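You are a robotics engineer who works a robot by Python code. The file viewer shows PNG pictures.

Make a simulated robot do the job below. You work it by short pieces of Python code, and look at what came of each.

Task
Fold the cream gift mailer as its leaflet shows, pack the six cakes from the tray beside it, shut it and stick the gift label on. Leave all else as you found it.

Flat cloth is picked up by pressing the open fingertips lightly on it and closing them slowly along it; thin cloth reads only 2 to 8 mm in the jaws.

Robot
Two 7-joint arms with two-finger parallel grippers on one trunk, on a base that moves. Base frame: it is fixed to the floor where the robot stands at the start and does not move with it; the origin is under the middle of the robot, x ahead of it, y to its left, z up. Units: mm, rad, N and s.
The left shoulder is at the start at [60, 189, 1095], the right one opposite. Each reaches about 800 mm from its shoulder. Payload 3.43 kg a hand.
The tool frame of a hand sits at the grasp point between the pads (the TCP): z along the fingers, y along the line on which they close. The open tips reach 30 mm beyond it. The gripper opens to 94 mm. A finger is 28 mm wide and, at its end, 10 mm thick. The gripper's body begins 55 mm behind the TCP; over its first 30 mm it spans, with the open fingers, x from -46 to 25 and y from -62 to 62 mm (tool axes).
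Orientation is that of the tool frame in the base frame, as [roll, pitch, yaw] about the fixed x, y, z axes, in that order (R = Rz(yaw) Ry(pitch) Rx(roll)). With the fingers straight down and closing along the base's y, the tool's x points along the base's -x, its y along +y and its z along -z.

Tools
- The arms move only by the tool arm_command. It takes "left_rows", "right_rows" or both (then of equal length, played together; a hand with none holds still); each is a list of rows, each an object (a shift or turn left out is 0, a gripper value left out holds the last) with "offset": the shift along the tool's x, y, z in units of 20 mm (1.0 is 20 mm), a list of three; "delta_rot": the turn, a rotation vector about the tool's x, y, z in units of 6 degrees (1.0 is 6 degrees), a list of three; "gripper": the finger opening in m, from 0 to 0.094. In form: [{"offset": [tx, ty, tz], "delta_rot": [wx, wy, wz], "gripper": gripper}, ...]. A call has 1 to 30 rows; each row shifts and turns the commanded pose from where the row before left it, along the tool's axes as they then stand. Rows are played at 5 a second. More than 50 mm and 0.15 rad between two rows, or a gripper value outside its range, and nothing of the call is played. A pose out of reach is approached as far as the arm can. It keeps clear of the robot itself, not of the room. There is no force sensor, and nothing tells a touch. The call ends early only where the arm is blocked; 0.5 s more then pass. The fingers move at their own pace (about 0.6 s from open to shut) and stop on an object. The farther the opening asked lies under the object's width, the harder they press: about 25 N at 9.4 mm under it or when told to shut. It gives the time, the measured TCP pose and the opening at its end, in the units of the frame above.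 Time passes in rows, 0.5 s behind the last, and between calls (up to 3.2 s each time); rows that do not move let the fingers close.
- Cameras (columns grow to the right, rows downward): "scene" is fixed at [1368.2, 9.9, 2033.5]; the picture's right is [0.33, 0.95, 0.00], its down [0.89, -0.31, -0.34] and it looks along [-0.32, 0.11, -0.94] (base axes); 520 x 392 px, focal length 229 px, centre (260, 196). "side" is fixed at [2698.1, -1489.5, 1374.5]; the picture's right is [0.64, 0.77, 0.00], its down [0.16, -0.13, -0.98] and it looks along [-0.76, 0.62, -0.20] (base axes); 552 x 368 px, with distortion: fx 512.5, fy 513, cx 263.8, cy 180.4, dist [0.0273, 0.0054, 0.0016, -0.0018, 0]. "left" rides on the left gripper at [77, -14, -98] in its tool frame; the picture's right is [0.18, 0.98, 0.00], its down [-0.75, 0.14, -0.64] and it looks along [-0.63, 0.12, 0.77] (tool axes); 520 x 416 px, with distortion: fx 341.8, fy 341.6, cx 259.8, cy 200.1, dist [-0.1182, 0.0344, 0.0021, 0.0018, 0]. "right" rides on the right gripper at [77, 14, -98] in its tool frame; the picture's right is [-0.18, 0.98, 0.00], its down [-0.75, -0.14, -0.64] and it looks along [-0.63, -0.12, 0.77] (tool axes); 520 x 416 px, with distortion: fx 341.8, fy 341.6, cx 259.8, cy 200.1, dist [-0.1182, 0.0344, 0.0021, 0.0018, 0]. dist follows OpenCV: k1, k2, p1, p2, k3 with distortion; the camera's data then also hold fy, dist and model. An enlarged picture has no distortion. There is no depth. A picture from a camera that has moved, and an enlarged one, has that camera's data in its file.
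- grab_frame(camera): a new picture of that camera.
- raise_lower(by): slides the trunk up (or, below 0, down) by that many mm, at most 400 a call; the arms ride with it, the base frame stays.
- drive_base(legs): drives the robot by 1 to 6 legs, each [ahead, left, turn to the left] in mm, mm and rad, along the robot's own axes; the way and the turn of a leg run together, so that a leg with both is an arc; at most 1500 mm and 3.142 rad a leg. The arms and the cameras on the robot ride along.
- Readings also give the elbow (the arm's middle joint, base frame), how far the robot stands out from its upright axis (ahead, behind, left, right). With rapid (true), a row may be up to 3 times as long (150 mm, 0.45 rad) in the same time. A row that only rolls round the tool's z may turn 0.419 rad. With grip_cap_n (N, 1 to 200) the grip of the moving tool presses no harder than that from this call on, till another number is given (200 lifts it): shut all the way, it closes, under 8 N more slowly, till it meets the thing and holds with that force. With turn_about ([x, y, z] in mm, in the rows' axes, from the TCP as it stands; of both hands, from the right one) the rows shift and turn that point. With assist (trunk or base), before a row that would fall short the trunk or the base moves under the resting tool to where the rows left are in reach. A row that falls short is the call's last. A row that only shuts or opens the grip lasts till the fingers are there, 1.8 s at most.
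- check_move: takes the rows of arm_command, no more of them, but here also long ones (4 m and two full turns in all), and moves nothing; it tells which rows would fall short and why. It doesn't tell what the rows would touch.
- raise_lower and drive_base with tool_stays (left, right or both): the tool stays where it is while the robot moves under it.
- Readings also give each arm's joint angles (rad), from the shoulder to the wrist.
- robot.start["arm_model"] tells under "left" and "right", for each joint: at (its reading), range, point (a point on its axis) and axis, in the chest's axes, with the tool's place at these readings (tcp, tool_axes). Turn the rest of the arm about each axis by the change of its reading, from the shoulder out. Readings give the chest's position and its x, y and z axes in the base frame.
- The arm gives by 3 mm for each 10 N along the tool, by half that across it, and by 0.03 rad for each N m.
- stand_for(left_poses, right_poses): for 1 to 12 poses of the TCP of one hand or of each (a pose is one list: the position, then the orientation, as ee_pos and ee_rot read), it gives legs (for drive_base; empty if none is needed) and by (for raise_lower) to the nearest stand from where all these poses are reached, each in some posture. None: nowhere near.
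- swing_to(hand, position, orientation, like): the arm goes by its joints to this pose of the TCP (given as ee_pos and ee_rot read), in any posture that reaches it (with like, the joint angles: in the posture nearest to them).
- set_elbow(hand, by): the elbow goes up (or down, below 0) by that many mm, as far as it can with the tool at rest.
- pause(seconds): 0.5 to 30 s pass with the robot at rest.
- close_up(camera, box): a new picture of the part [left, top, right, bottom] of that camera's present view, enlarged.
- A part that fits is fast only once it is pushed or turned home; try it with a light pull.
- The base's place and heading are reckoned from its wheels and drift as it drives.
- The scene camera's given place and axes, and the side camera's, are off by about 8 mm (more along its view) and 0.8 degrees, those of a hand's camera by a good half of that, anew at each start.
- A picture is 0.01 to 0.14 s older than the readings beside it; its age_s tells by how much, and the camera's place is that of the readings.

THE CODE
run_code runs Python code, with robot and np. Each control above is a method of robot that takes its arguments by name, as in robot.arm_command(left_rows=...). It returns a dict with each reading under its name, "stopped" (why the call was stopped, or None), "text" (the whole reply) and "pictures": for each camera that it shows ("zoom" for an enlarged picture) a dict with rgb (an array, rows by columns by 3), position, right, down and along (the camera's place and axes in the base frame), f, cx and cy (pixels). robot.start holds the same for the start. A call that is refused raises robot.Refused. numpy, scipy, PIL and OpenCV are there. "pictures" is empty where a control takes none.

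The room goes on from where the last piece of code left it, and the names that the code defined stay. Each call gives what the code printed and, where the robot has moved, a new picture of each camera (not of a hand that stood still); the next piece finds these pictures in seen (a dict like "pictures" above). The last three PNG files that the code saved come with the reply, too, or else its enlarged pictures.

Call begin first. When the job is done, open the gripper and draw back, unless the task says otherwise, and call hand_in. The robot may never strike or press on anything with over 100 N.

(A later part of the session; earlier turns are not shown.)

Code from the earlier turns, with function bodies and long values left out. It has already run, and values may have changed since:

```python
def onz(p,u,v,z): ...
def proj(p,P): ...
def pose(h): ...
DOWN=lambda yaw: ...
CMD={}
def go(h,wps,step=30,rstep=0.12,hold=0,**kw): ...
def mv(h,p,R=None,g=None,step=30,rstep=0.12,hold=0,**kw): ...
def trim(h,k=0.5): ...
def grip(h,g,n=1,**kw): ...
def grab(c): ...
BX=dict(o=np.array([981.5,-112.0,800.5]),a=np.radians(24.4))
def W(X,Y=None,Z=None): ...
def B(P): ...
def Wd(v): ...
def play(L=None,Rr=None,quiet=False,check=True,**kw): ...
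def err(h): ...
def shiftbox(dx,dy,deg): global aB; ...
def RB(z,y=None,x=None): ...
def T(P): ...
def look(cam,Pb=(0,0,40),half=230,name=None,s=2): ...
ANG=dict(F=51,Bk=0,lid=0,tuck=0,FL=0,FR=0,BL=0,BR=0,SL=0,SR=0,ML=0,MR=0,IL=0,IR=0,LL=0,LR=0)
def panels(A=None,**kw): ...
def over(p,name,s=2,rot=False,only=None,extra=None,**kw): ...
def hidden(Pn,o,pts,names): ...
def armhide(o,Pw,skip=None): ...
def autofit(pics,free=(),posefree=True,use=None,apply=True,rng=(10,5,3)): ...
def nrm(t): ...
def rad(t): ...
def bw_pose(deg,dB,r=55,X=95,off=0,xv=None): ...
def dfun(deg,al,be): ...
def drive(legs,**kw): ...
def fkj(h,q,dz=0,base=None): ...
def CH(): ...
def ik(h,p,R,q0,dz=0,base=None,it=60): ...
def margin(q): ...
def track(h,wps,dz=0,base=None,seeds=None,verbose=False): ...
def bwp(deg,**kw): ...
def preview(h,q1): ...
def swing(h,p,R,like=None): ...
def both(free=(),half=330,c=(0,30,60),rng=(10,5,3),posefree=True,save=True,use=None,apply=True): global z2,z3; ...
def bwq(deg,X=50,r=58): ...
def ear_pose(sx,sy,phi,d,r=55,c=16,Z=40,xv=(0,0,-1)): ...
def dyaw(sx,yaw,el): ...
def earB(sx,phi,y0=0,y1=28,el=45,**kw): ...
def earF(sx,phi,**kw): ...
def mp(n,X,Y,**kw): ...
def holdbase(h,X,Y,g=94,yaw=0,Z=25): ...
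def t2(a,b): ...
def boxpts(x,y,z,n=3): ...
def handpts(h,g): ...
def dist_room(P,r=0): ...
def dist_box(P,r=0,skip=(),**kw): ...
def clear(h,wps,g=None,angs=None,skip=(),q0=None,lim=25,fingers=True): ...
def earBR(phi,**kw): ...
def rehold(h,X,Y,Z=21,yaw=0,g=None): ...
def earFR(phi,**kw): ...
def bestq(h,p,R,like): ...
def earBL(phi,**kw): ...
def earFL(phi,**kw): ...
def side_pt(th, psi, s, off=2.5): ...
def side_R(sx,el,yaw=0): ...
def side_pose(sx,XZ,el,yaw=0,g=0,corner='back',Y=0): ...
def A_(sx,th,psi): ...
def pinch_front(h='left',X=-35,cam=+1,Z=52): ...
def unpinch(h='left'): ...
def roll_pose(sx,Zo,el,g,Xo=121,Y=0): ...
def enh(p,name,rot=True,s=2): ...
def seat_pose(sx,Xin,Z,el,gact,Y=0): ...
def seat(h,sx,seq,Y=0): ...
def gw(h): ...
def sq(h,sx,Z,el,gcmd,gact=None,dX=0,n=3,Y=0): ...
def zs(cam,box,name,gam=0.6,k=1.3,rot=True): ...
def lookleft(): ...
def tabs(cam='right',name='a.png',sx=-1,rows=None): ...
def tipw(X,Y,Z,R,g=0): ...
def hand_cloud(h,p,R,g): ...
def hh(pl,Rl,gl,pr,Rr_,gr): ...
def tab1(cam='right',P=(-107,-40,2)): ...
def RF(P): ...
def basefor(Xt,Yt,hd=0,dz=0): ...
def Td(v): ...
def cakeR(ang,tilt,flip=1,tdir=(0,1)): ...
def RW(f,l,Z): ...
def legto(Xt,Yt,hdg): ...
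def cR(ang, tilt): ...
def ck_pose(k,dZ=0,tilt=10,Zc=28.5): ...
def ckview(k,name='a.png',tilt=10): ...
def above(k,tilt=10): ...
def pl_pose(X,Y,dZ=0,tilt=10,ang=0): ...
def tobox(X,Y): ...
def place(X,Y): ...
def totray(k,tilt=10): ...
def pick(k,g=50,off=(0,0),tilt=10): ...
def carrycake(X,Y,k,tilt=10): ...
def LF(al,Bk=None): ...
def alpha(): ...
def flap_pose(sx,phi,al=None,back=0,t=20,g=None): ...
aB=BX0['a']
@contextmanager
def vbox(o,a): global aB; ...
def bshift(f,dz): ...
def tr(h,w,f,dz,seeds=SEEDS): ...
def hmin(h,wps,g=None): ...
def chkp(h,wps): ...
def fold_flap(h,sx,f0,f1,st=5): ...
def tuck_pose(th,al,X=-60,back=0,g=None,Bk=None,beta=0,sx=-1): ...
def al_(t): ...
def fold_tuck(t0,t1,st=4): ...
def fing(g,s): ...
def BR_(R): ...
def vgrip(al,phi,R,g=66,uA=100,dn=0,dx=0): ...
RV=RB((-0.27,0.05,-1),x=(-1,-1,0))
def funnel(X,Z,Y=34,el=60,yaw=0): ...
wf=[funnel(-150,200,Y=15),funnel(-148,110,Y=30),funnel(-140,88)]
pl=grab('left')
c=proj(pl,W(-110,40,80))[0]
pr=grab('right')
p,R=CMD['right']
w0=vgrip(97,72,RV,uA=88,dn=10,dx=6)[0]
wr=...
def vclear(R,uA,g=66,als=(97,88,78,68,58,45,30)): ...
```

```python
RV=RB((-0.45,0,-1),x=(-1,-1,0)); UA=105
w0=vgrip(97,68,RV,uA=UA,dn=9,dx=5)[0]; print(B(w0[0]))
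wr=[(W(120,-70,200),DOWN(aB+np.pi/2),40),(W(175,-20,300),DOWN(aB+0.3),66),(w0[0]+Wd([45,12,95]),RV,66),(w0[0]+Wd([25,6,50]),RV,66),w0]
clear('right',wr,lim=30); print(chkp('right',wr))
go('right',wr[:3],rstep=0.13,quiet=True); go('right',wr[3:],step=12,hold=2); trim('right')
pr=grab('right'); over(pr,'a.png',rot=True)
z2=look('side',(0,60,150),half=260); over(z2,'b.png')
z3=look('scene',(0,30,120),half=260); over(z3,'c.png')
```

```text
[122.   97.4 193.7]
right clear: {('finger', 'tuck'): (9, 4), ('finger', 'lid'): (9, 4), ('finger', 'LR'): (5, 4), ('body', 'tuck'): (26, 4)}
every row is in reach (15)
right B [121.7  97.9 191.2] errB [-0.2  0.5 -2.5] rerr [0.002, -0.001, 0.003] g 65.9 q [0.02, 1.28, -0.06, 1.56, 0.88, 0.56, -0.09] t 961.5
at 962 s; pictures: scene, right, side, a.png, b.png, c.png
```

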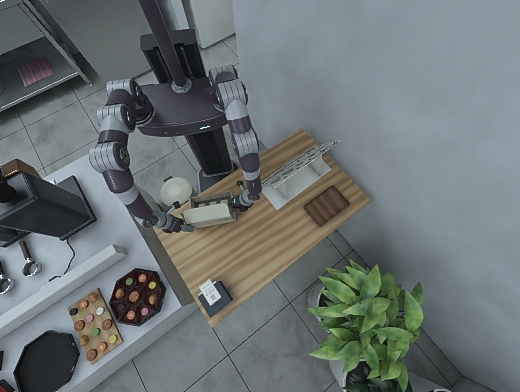

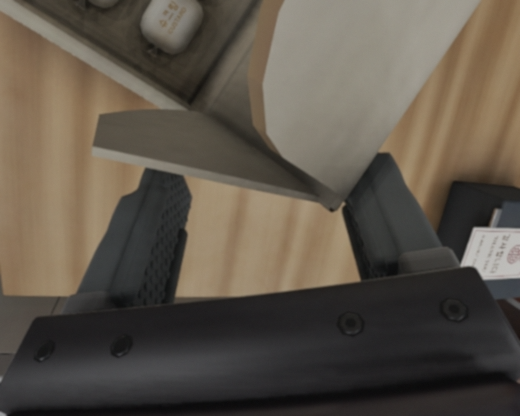

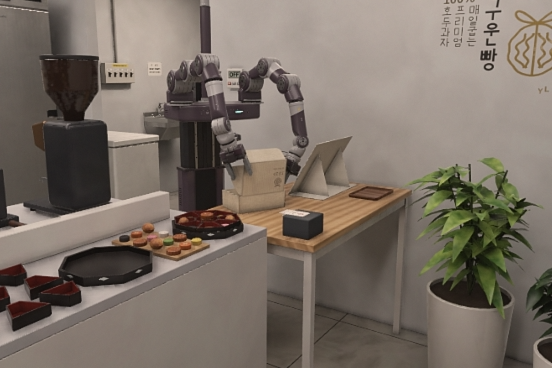

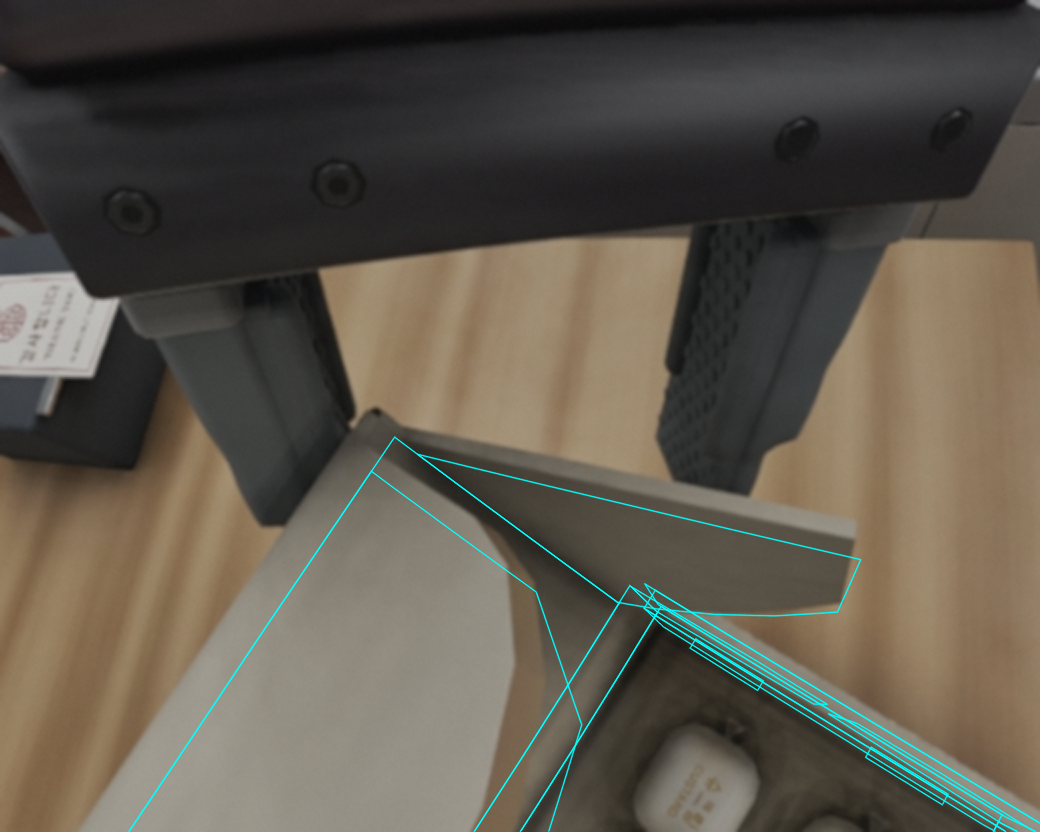

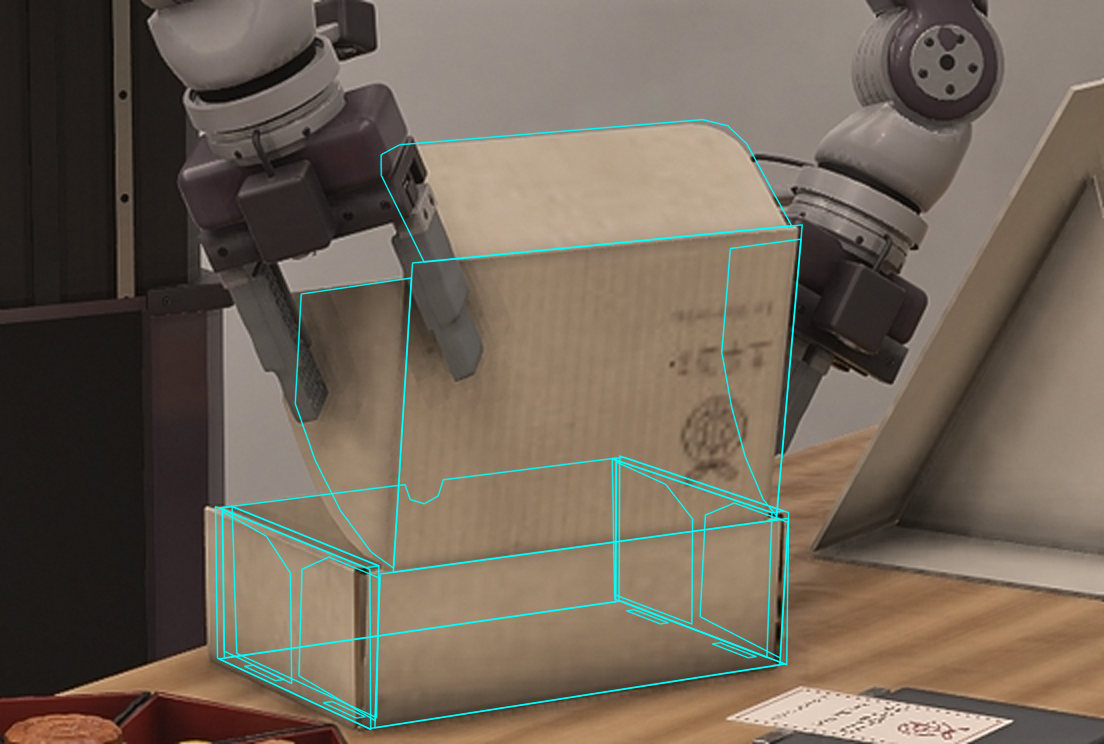

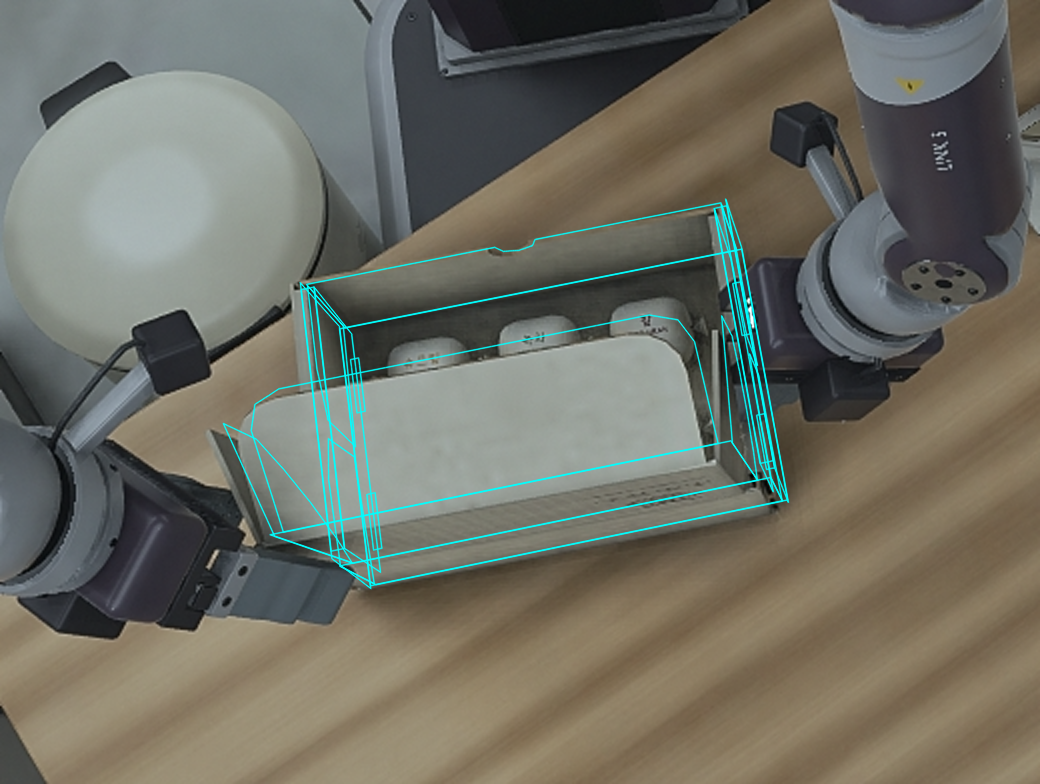

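```python
def vg(al,phi=96): 
    w_=vgrip(max(al,1),phi,RV,uA=UA)[0]
    if al<62:
        x0=B(vgrip(62,phi,RV,uA=UA)[0][0])[0]; w_=(w_[0]+Wd([x0+min(7,(62-al)*0.7)-B(w_[0])[0],0,0]),w_[1],w_[2])
    return w_
def views(al,extra=''):
    ANG['lid']=180-ANG['Bk']-al
    pr=grab('right'); over(pr,'a.png',rot=True)
    pl=grab('left'); over(pl,'b.png',rot=True)
    z2=look('side',(60,50,110),half=170,name='c.png')
play(Rr=[vg(97,f) for f in (72,78,84,90,96)]+[vg(a) for a in (94,91,88,86,84,84)])
ANG['LR']=95; ANG['LL']=90; views(84)
```

```text
right B [101.2  58.7 200. ] errB [ 0.  -0.2  1.8] rerr [-0.003, -0.002, -0.001] g 66.2 q [-0.02, 1.16, 0.02, 1.71, 1.09, 0.48, -0.27] t 964.3
at 964 s; pictures: scene, right, side, a.png, b.png, c.png
```

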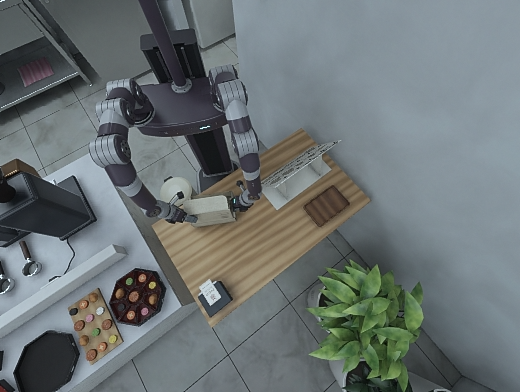

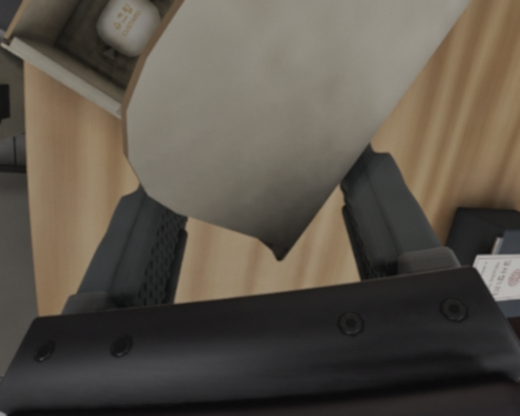

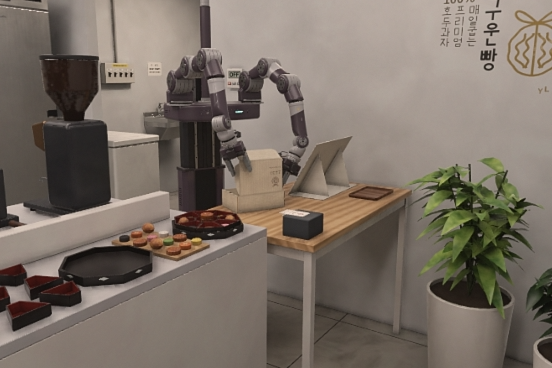

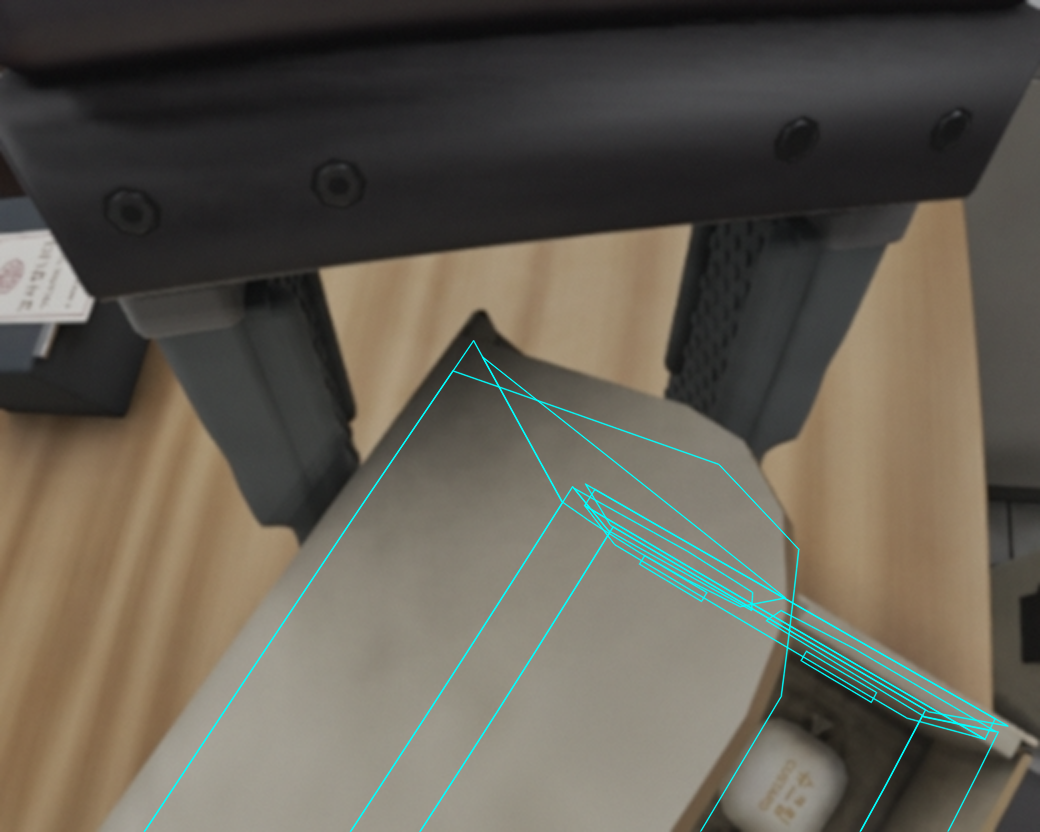

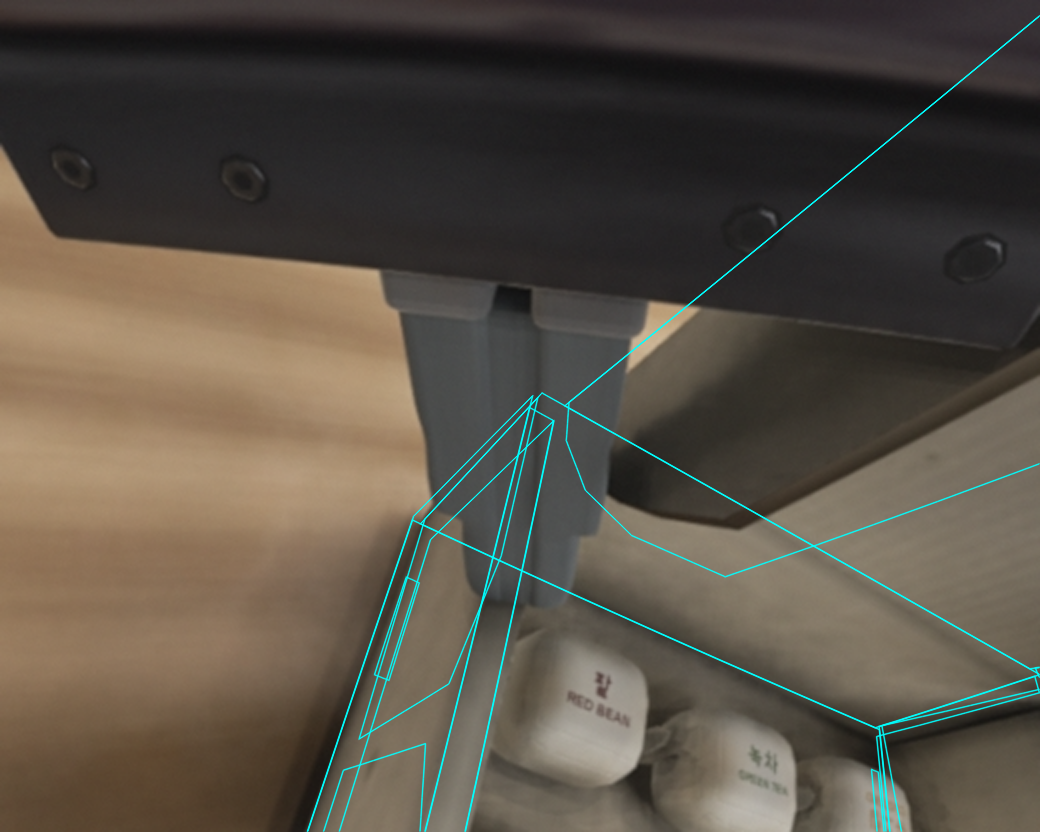

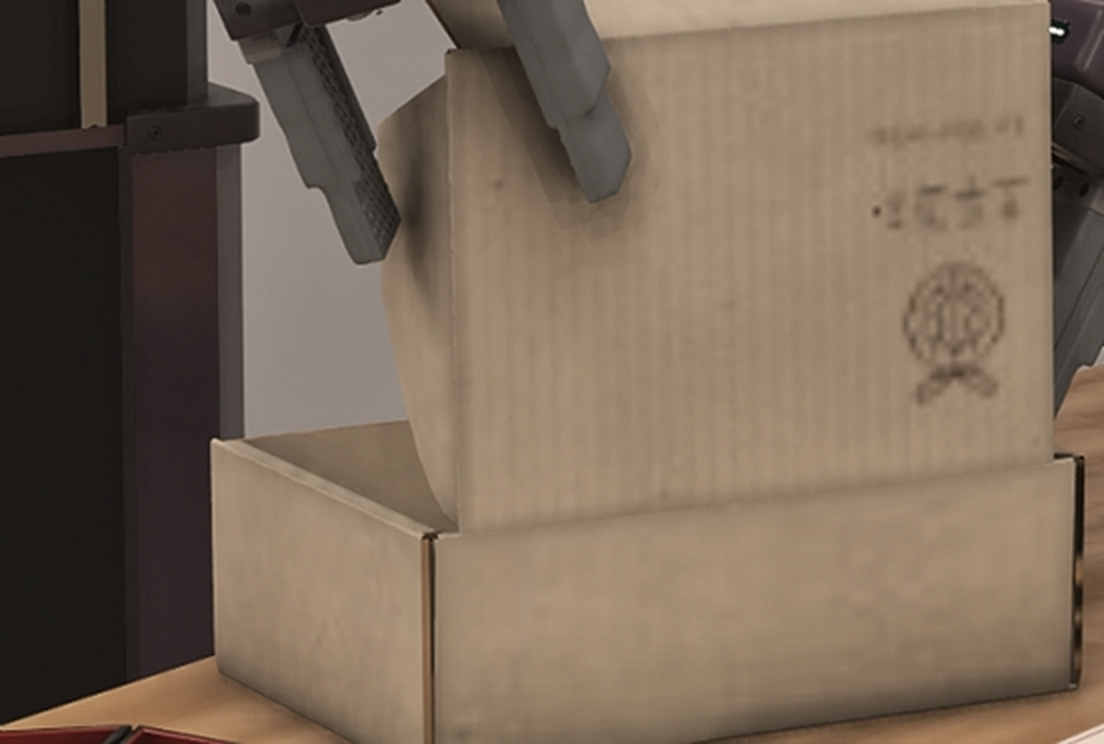

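```python
import inspect
print(ANG, BX)
print(pose('left'), pose('right'))
print(err('left'), err('right'))
```

```text
{'F': 89.94792131924355, 'Bk': 85.63639444410359, 'lid': 10.363605555896413, 'tuck': 56, 'FL': 90, 'FR': 89, 'BL': 90, 'BR': 89, 'SL': 90, 'SR': 90, 'ML': 90.0, 'MR': 90.0, 'IL': 90.0, 'IR': 90.0, 'LL': 90, 'LR': 95} {'o': array([ 949.2, -110. ,  800.5]), 'a': np.float64(-0.137)}
(array([1000.6,    9.7,  906.2]), array([[-1. ,  0.1, -0.1],
       [ 0.1,  0.9, -0.5],
       [-0. , -0.5, -0.9]])) (array([ 993.5, -218.2, 1000.5]), array([[-0.6,  0.8,  0.1],
       [ 0.7,  0.6,  0.4],
       [ 0.3,  0.3, -0.9]]))
left B [-125.6   34.6  105.7] errB [-0.1  0.6  3.2] rerr [0.0, -0.006, 0.004] g 0.0 q [0.12, 1.16, 0.68, 1.09, -2.01, -0.59, 1.96] t 964.3
right B [101.2  58.7 200. ] errB [ 0.  -0.2  1.8] rerr [-0.003, -0.002, -0.001] g 66.2 q [-0.02, 1.16, 0.02, 1.71, 1.09, 0.48, -0.27] t 964.3
None None
at 964 s; pictures: none, as the robot has not moved
```

```python
views(84)
```

```text
at 964 s; pictures: a.png, b.png, c.png
```

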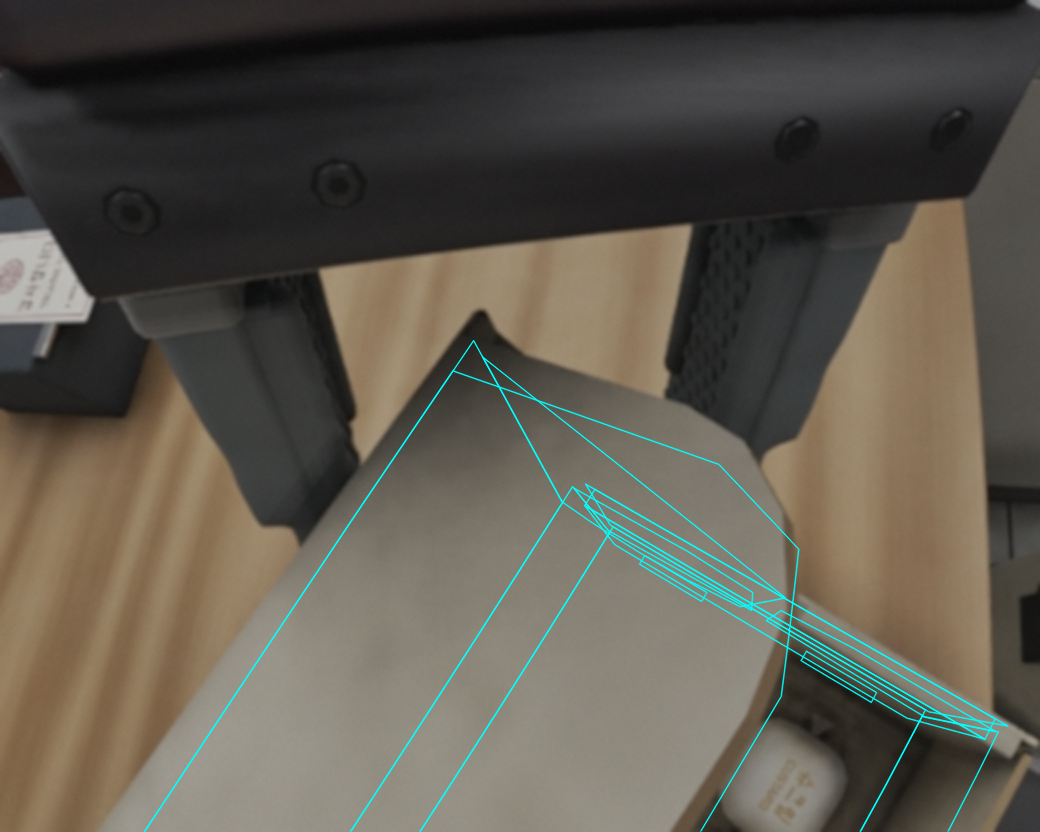

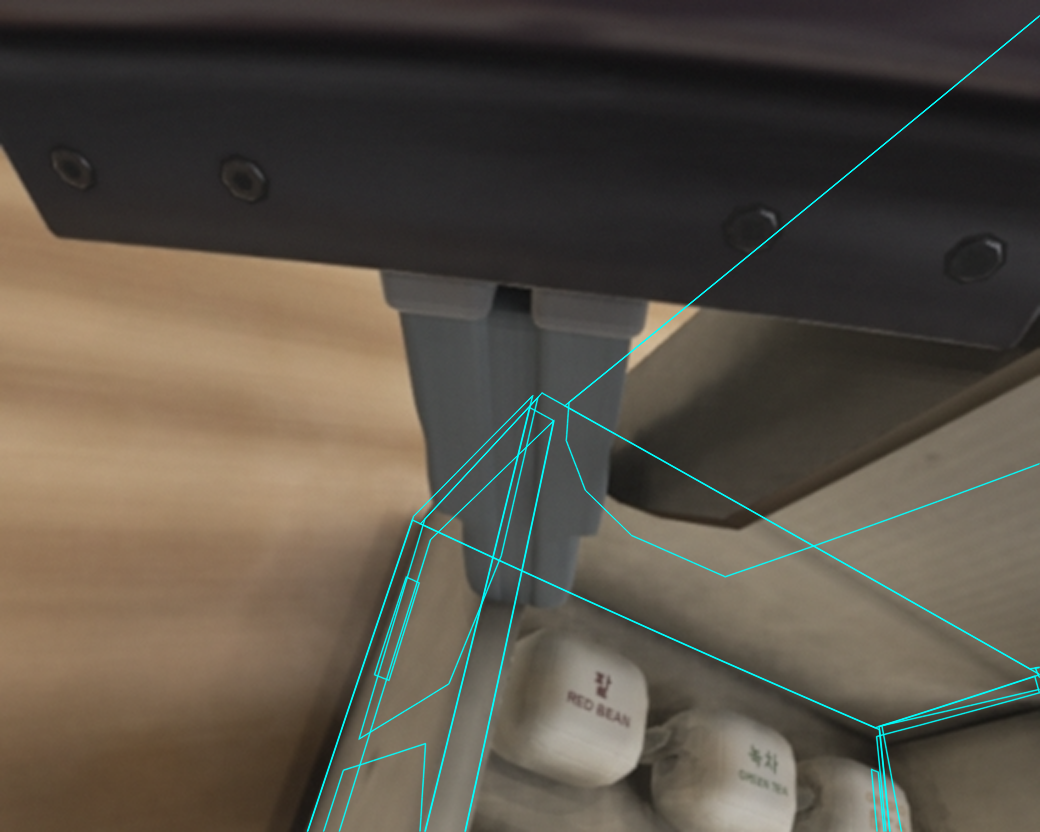

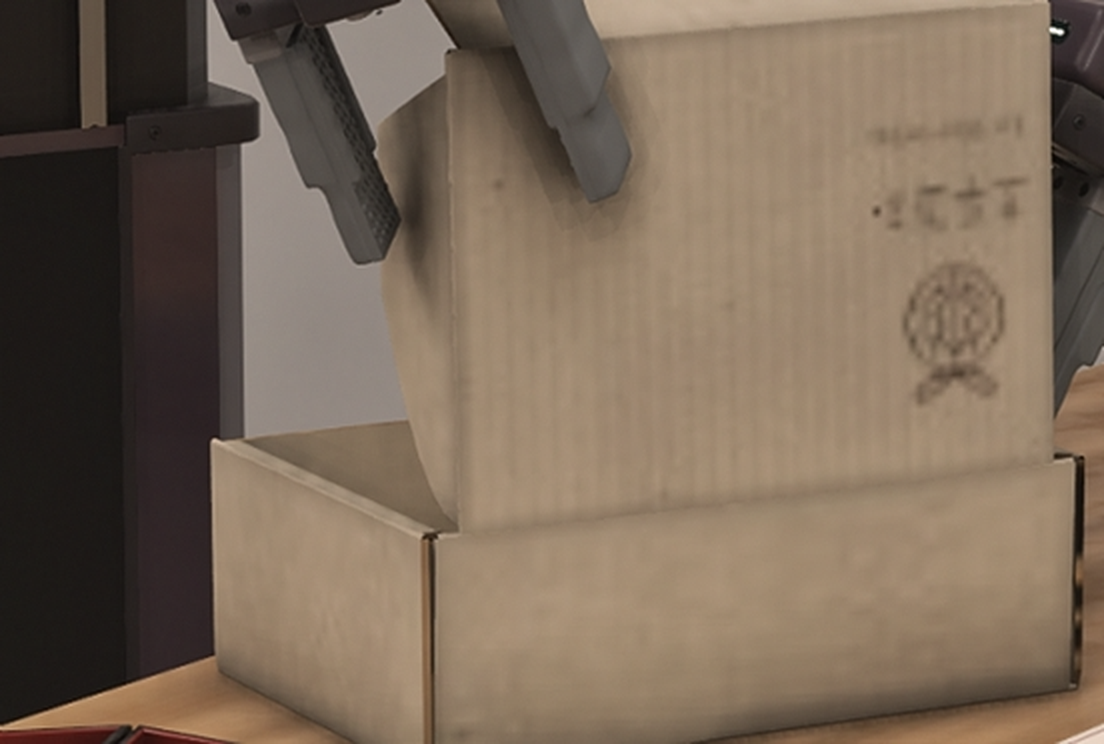

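```python
play(Rr=[vg(a) for a in (83,82,81,80,80)]); err('left'); views(82)
```

```text
right B [102.4  52.5 199.5] errB [1.4 1.3 1.6] rerr [-0.001, -0.001, -0.002] g 66.3 q [-0.02, 1.14, 0.04, 1.74, 1.13, 0.47, -0.33] t 965.7
left B [-124.    34.9  104.1] errB [1.5 0.9 1.6] rerr [-0.001, -0.009, 0.002] g 0.0 q [0.12, 1.16, 0.68, 1.09, -2.01, -0.59, 1.96] t 965.7
at 966 s; pictures: scene, right, side, a.png, b.png, c.png
```

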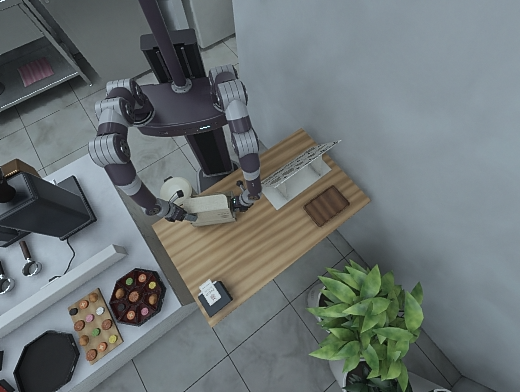

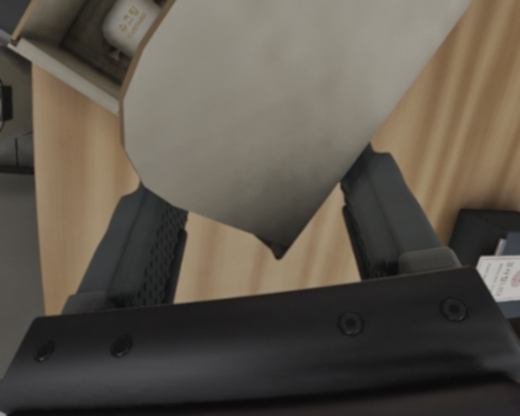

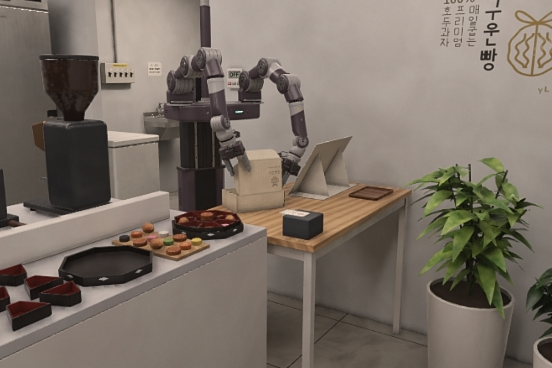

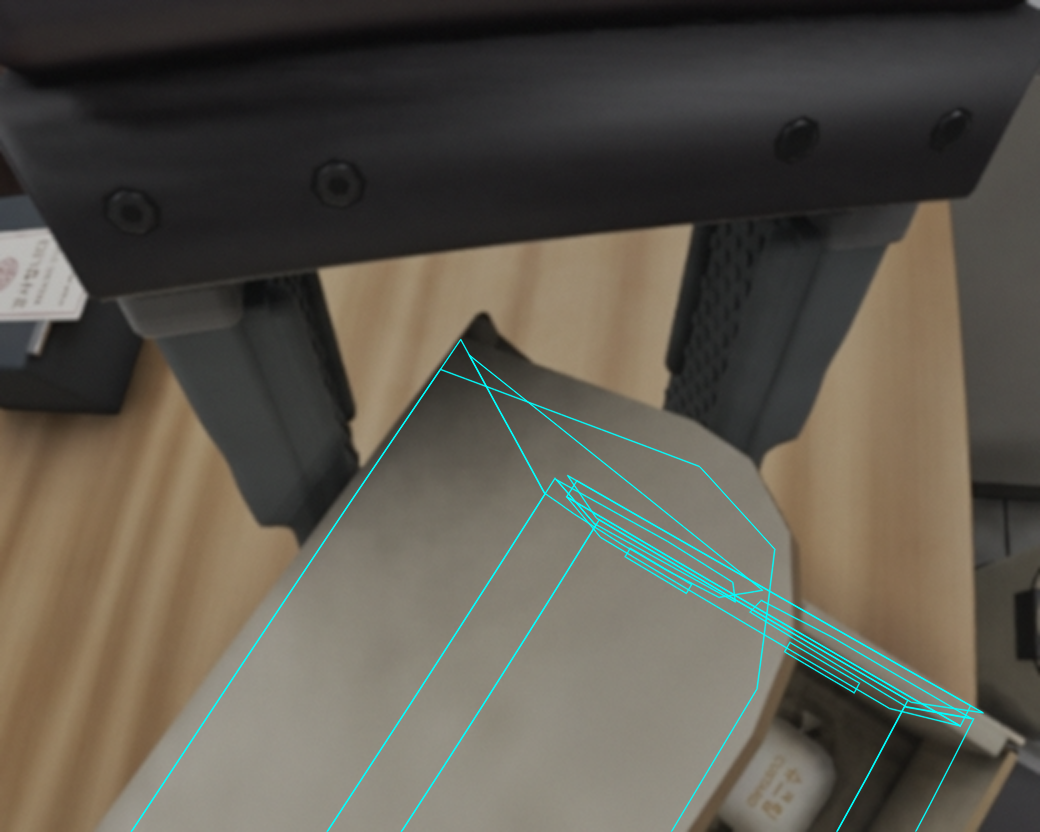

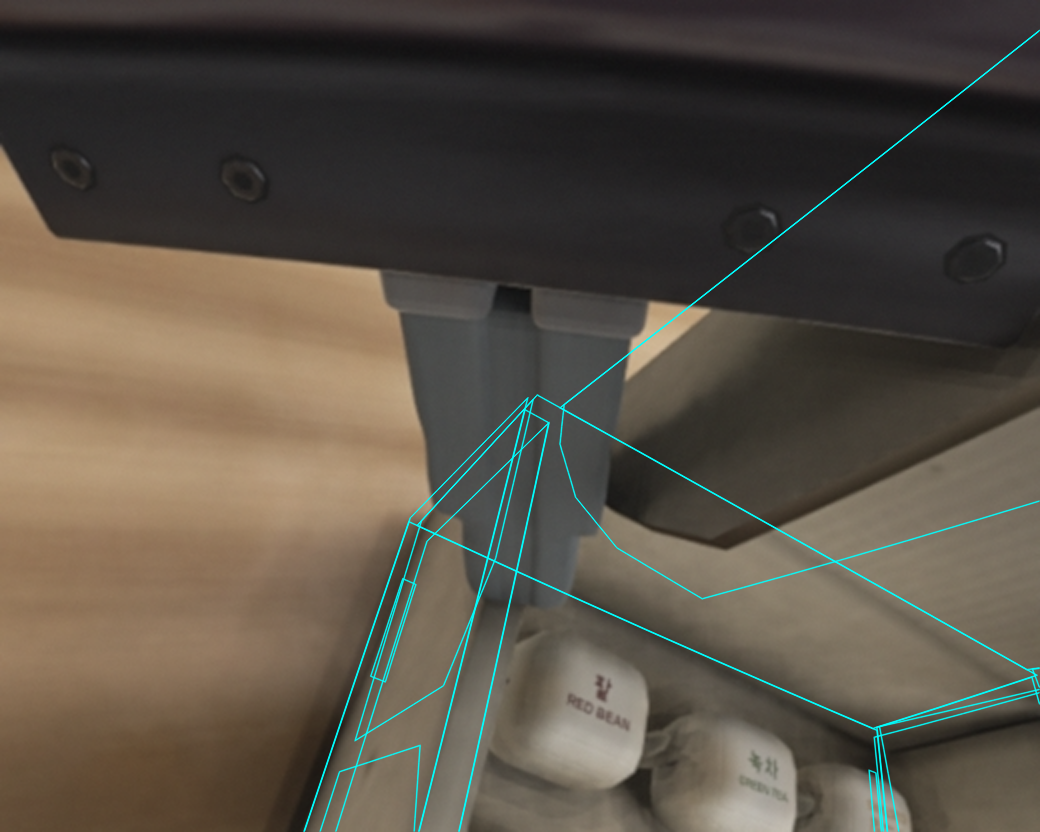

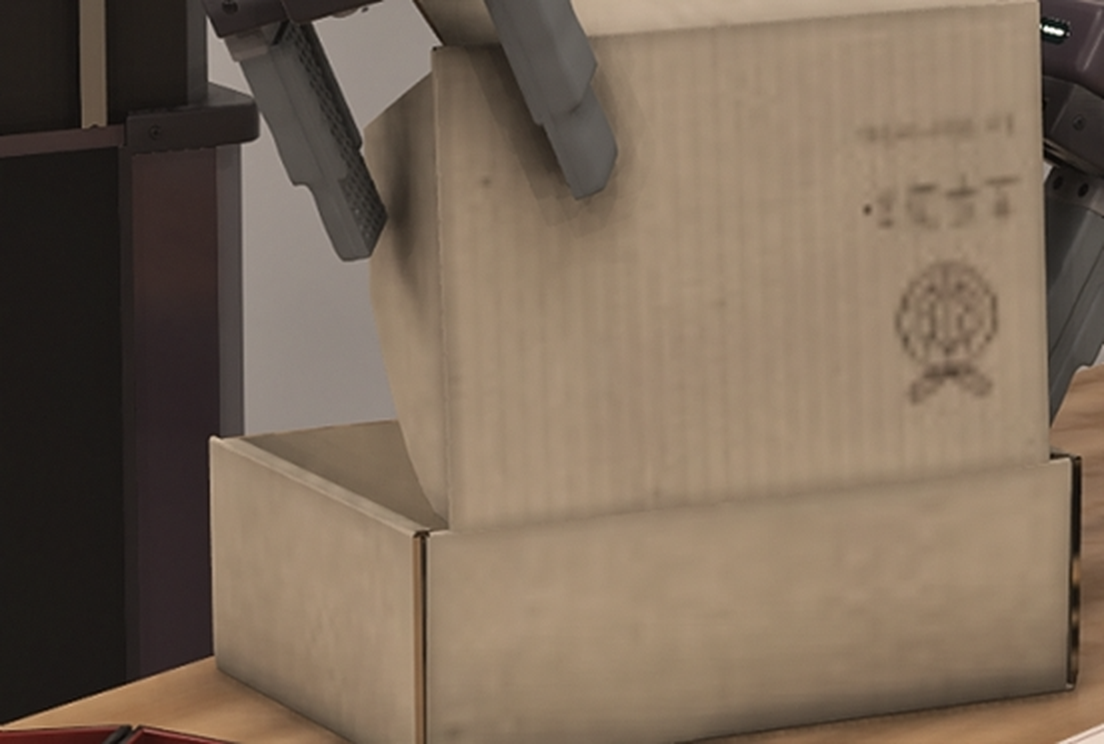

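```python
for LL in (90,85,80):
    P=panels(LL=LL)['LL'][1]; print(LL,np.round(P,0).tolist())
print(list(panels().keys()))
z=look('scene',(0,30,80),half=200,name='a.png')
grab('left'); zs('left',[130,100,290,228],'b.png',0.7)
```

```text
90 [[-106.0, 81.0, 77.0], [-106.0, 66.0, 79.0], [-106.0, 45.0, 91.0], [-106.0, 25.0, 109.0], [-106.0, 8.0, 131.0], [-106.0, 0.0, 183.0], [-106.0, 62.0, 215.0]]
85 [[-106.0, 81.0, 77.0], [-107.0, 67.0, 79.0], [-109.0, 45.0, 91.0], [-110.0, 25.0, 109.0], [-112.0, 8.0, 131.0], [-112.0, 1.0, 183.0], [-106.0, 62.0, 215.0]]
80 [[-106.0, 81.0, 77.0], [-108.0, 67.0, 79.0], [-112.0, 45.0, 91.0], [-115.0, 26.0, 109.0], [-117.0, 9.0, 131.0], [-117.0, 1.0, 183.0], [-106.0, 62.0, 215.0]]
['base', 'F', 'Bk', 'lid', 'tuck', 'FL', 'BL', 'LL', 'SL', 'ML', 'IL', 'slotL-40', 'slotL40', 'FR', 'BR', 'LR', 'SR', 'MR', 'IR', 'slotR-40', 'slotR40']
at 966 s; pictures: a.png, b.png
```

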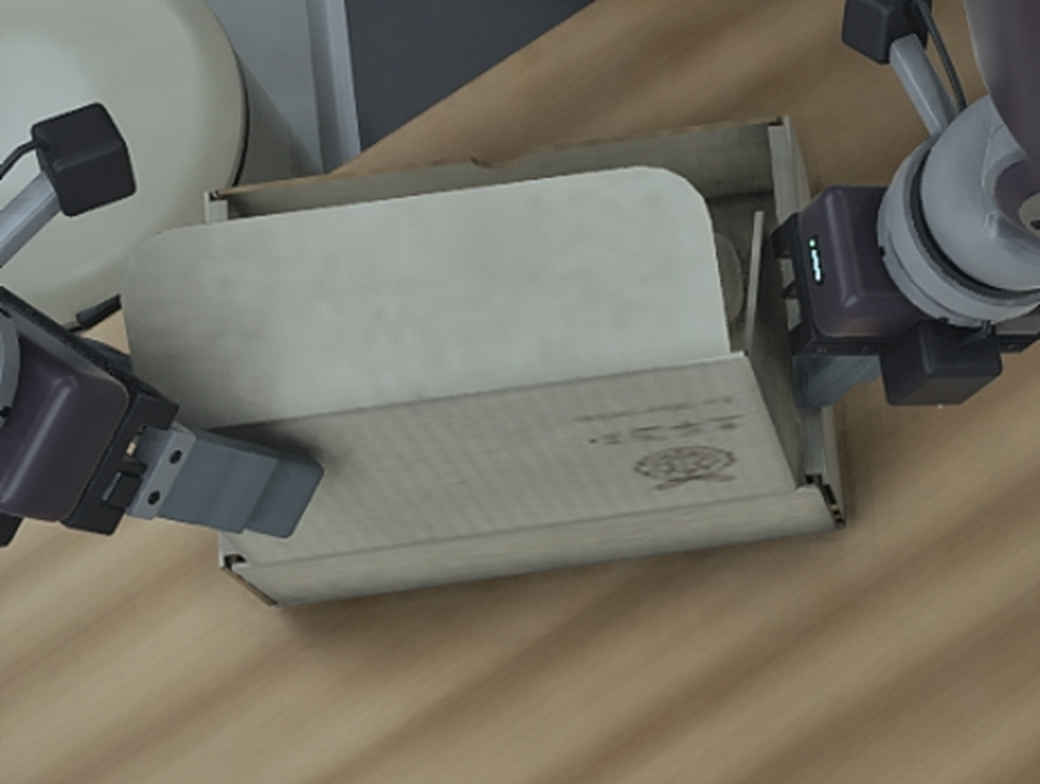

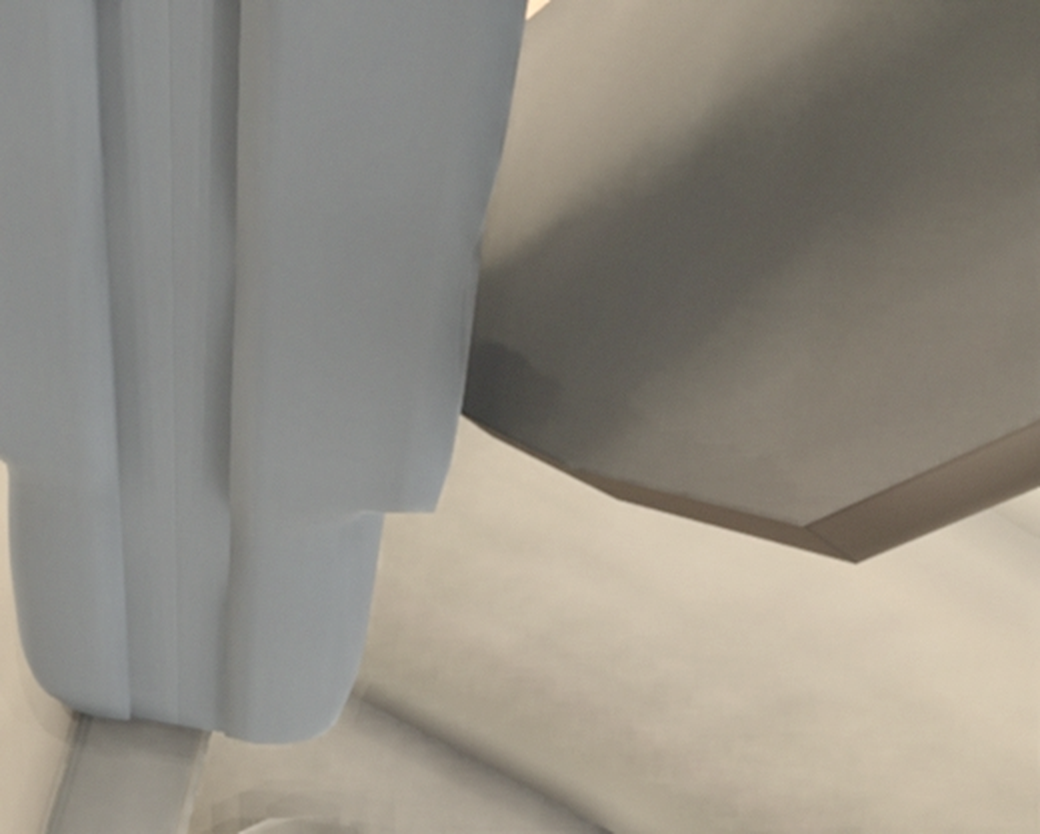

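```python
pr=grab('right'); pl=grab('left'); zsd=look('side',(0,30,100),half=220); zsc=look('scene',(0,30,80),half=200)
ANG['LL']=85; ANG['LR']=93
autofit([(pr,'right'),(pl,'left')],free=('lid','LL','LR','tuck','Bk'),apply=False)
autofit([(zsd,'side'),(zsc,'scene')],free=('lid','LL','LR','tuck','Bk'),apply=False)
zs('right',[0,0,160,128],'a.png',0.8,1.1)
```

```text
autofit [ 4.3  3.6 -2.6] {'lid': 4.3, 'LL': 84.8, 'LR': 100.1, 'tuck': 62.9, 'Bk': 90.8} n [32, 28] med 0.58
autofit [ 5.4 -3.9 -3.2] {'lid': 11.4, 'LL': 83.5, 'LR': -47.8, 'tuck': 52.1, 'Bk': 84.9} n [75, 111] med 0.65
at 966 s; pictures: a.png
```

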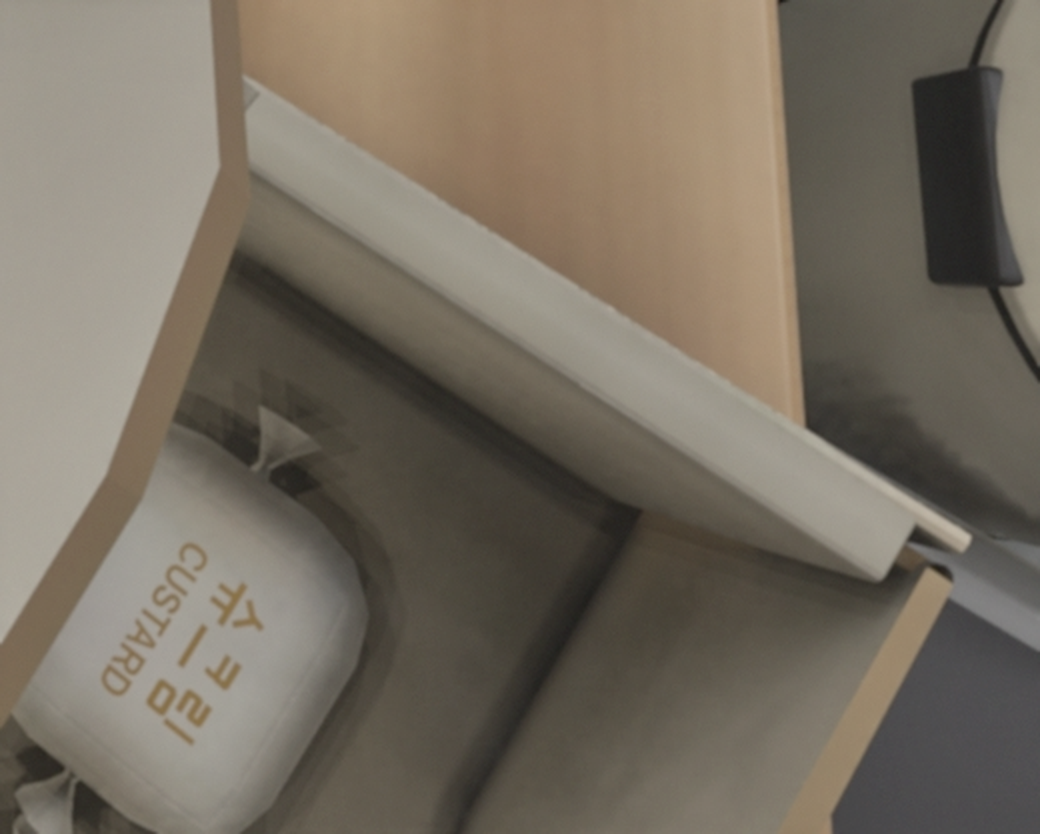

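```python
z=zs('right',[0,0,160,128],'a.png',0.8,1.1)
f=lambda u,v,Z: B(onz(z,520-u/2,416-v/2,800.5+Z))
print('outer corner',f(968,542,77),'wall edge',f(245,75,77),'floor corner',f(640,512,2.3),'floor side',f(235,258,2.3),'floor front',f(460,825,2.3),'front top',f(945,580,75),f(822,815,75))
print('table edge',f(777,5,-1),f(803,420,-1))
pl=grab('left'); over(pl,'b.png',rot=True)
```

```text
outer corner [114.1 -90.4  77. ] wall edge [118.9 -14.2  77. ] floor corner [105.4 -87.    2.3] floor side [106.2 -30.1   2.3] floor front [ 58.  -84.5   2.3] front top [109.9 -90.8  75. ] [ 83.9 -89.8  75. ]
table edge [178.2 -76.1  -1. ] [127.7 -99.7  -1. ]
at 966 s; pictures: a.png, b.png
```

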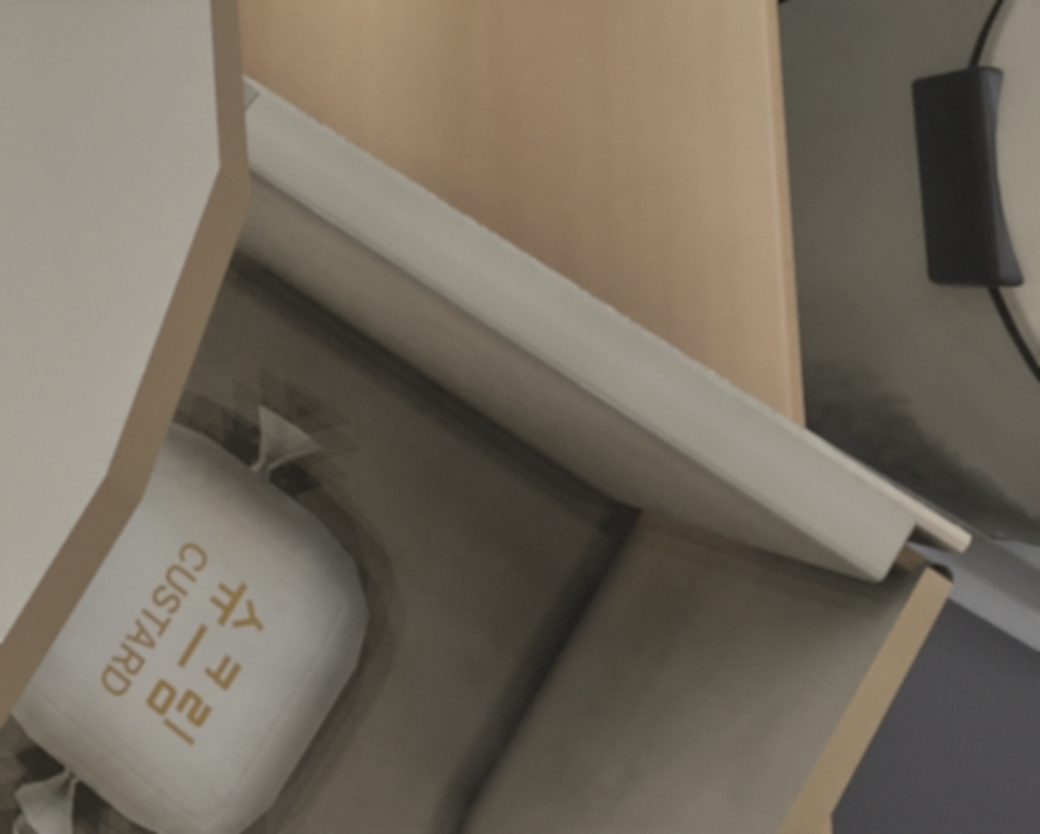

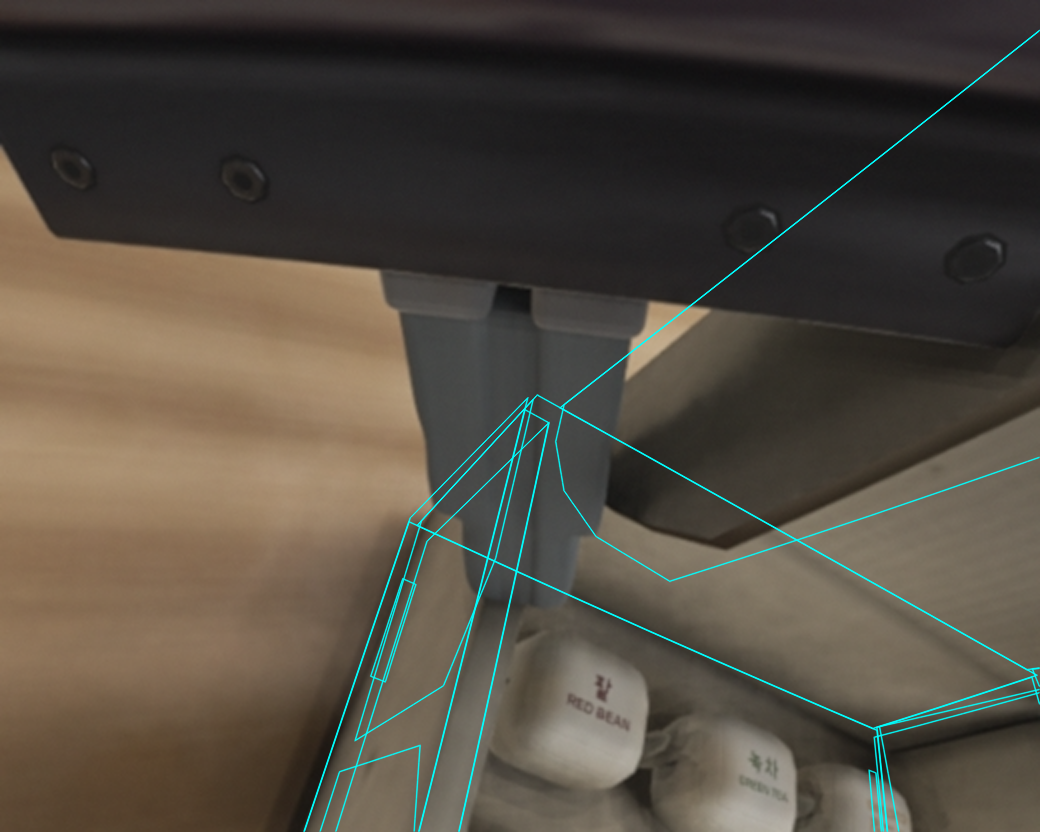

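```python
shiftbox(1.8,-6.3,-3.2)
print(B(pose('right')[0]),[ (a,np.round(B(vg(a)[0]),1).tolist()) for a in (90,88,86,84,82,80)])
print('left tip',B(pose('left')[0]+pose('left')[1]@[0,0,30]))
p,R=CMD['left']
go('left',[(p+Wd([1.5,0,-6]),R,0)],step=2,hold=1); err('right')
views(86)
```

```text
box moved 1.8 -6.3 -3.2 -> [ 942.7 -110.9  800.5] -11.049521793292278
[ 97.2  64.3 199.5] [(90, [99.8, 72.8, 197.6]), (88, [99.8, 69.0, 198.0]), (86, [99.7, 65.2, 198.2]), (84, [99.6, 61.3, 198.3]), (82, [99.6, 57.5, 198.2]), (80, [99.5, 53.6, 198.0])]
left tip [-112.7   35.    78.3]
left B [-127.4   34.1  103.7] errB [0.5 1.  7.2] rerr [-0.001, -0.012, 0.001] g 0.0 q [0.12, 1.17, 0.67, 1.08, -2.02, -0.6, 1.97] t 966.9
right B [ 98.1  62.1 200.6] errB [ 2.1 -0.9  2.7] rerr [0.0, -0.002, -0.004] g 66.2 q [-0.02, 1.15, 0.04, 1.73, 1.13, 0.47, -0.32] t 966.9
at 967 s; pictures: scene, side, a.png, b.png, c.png
```

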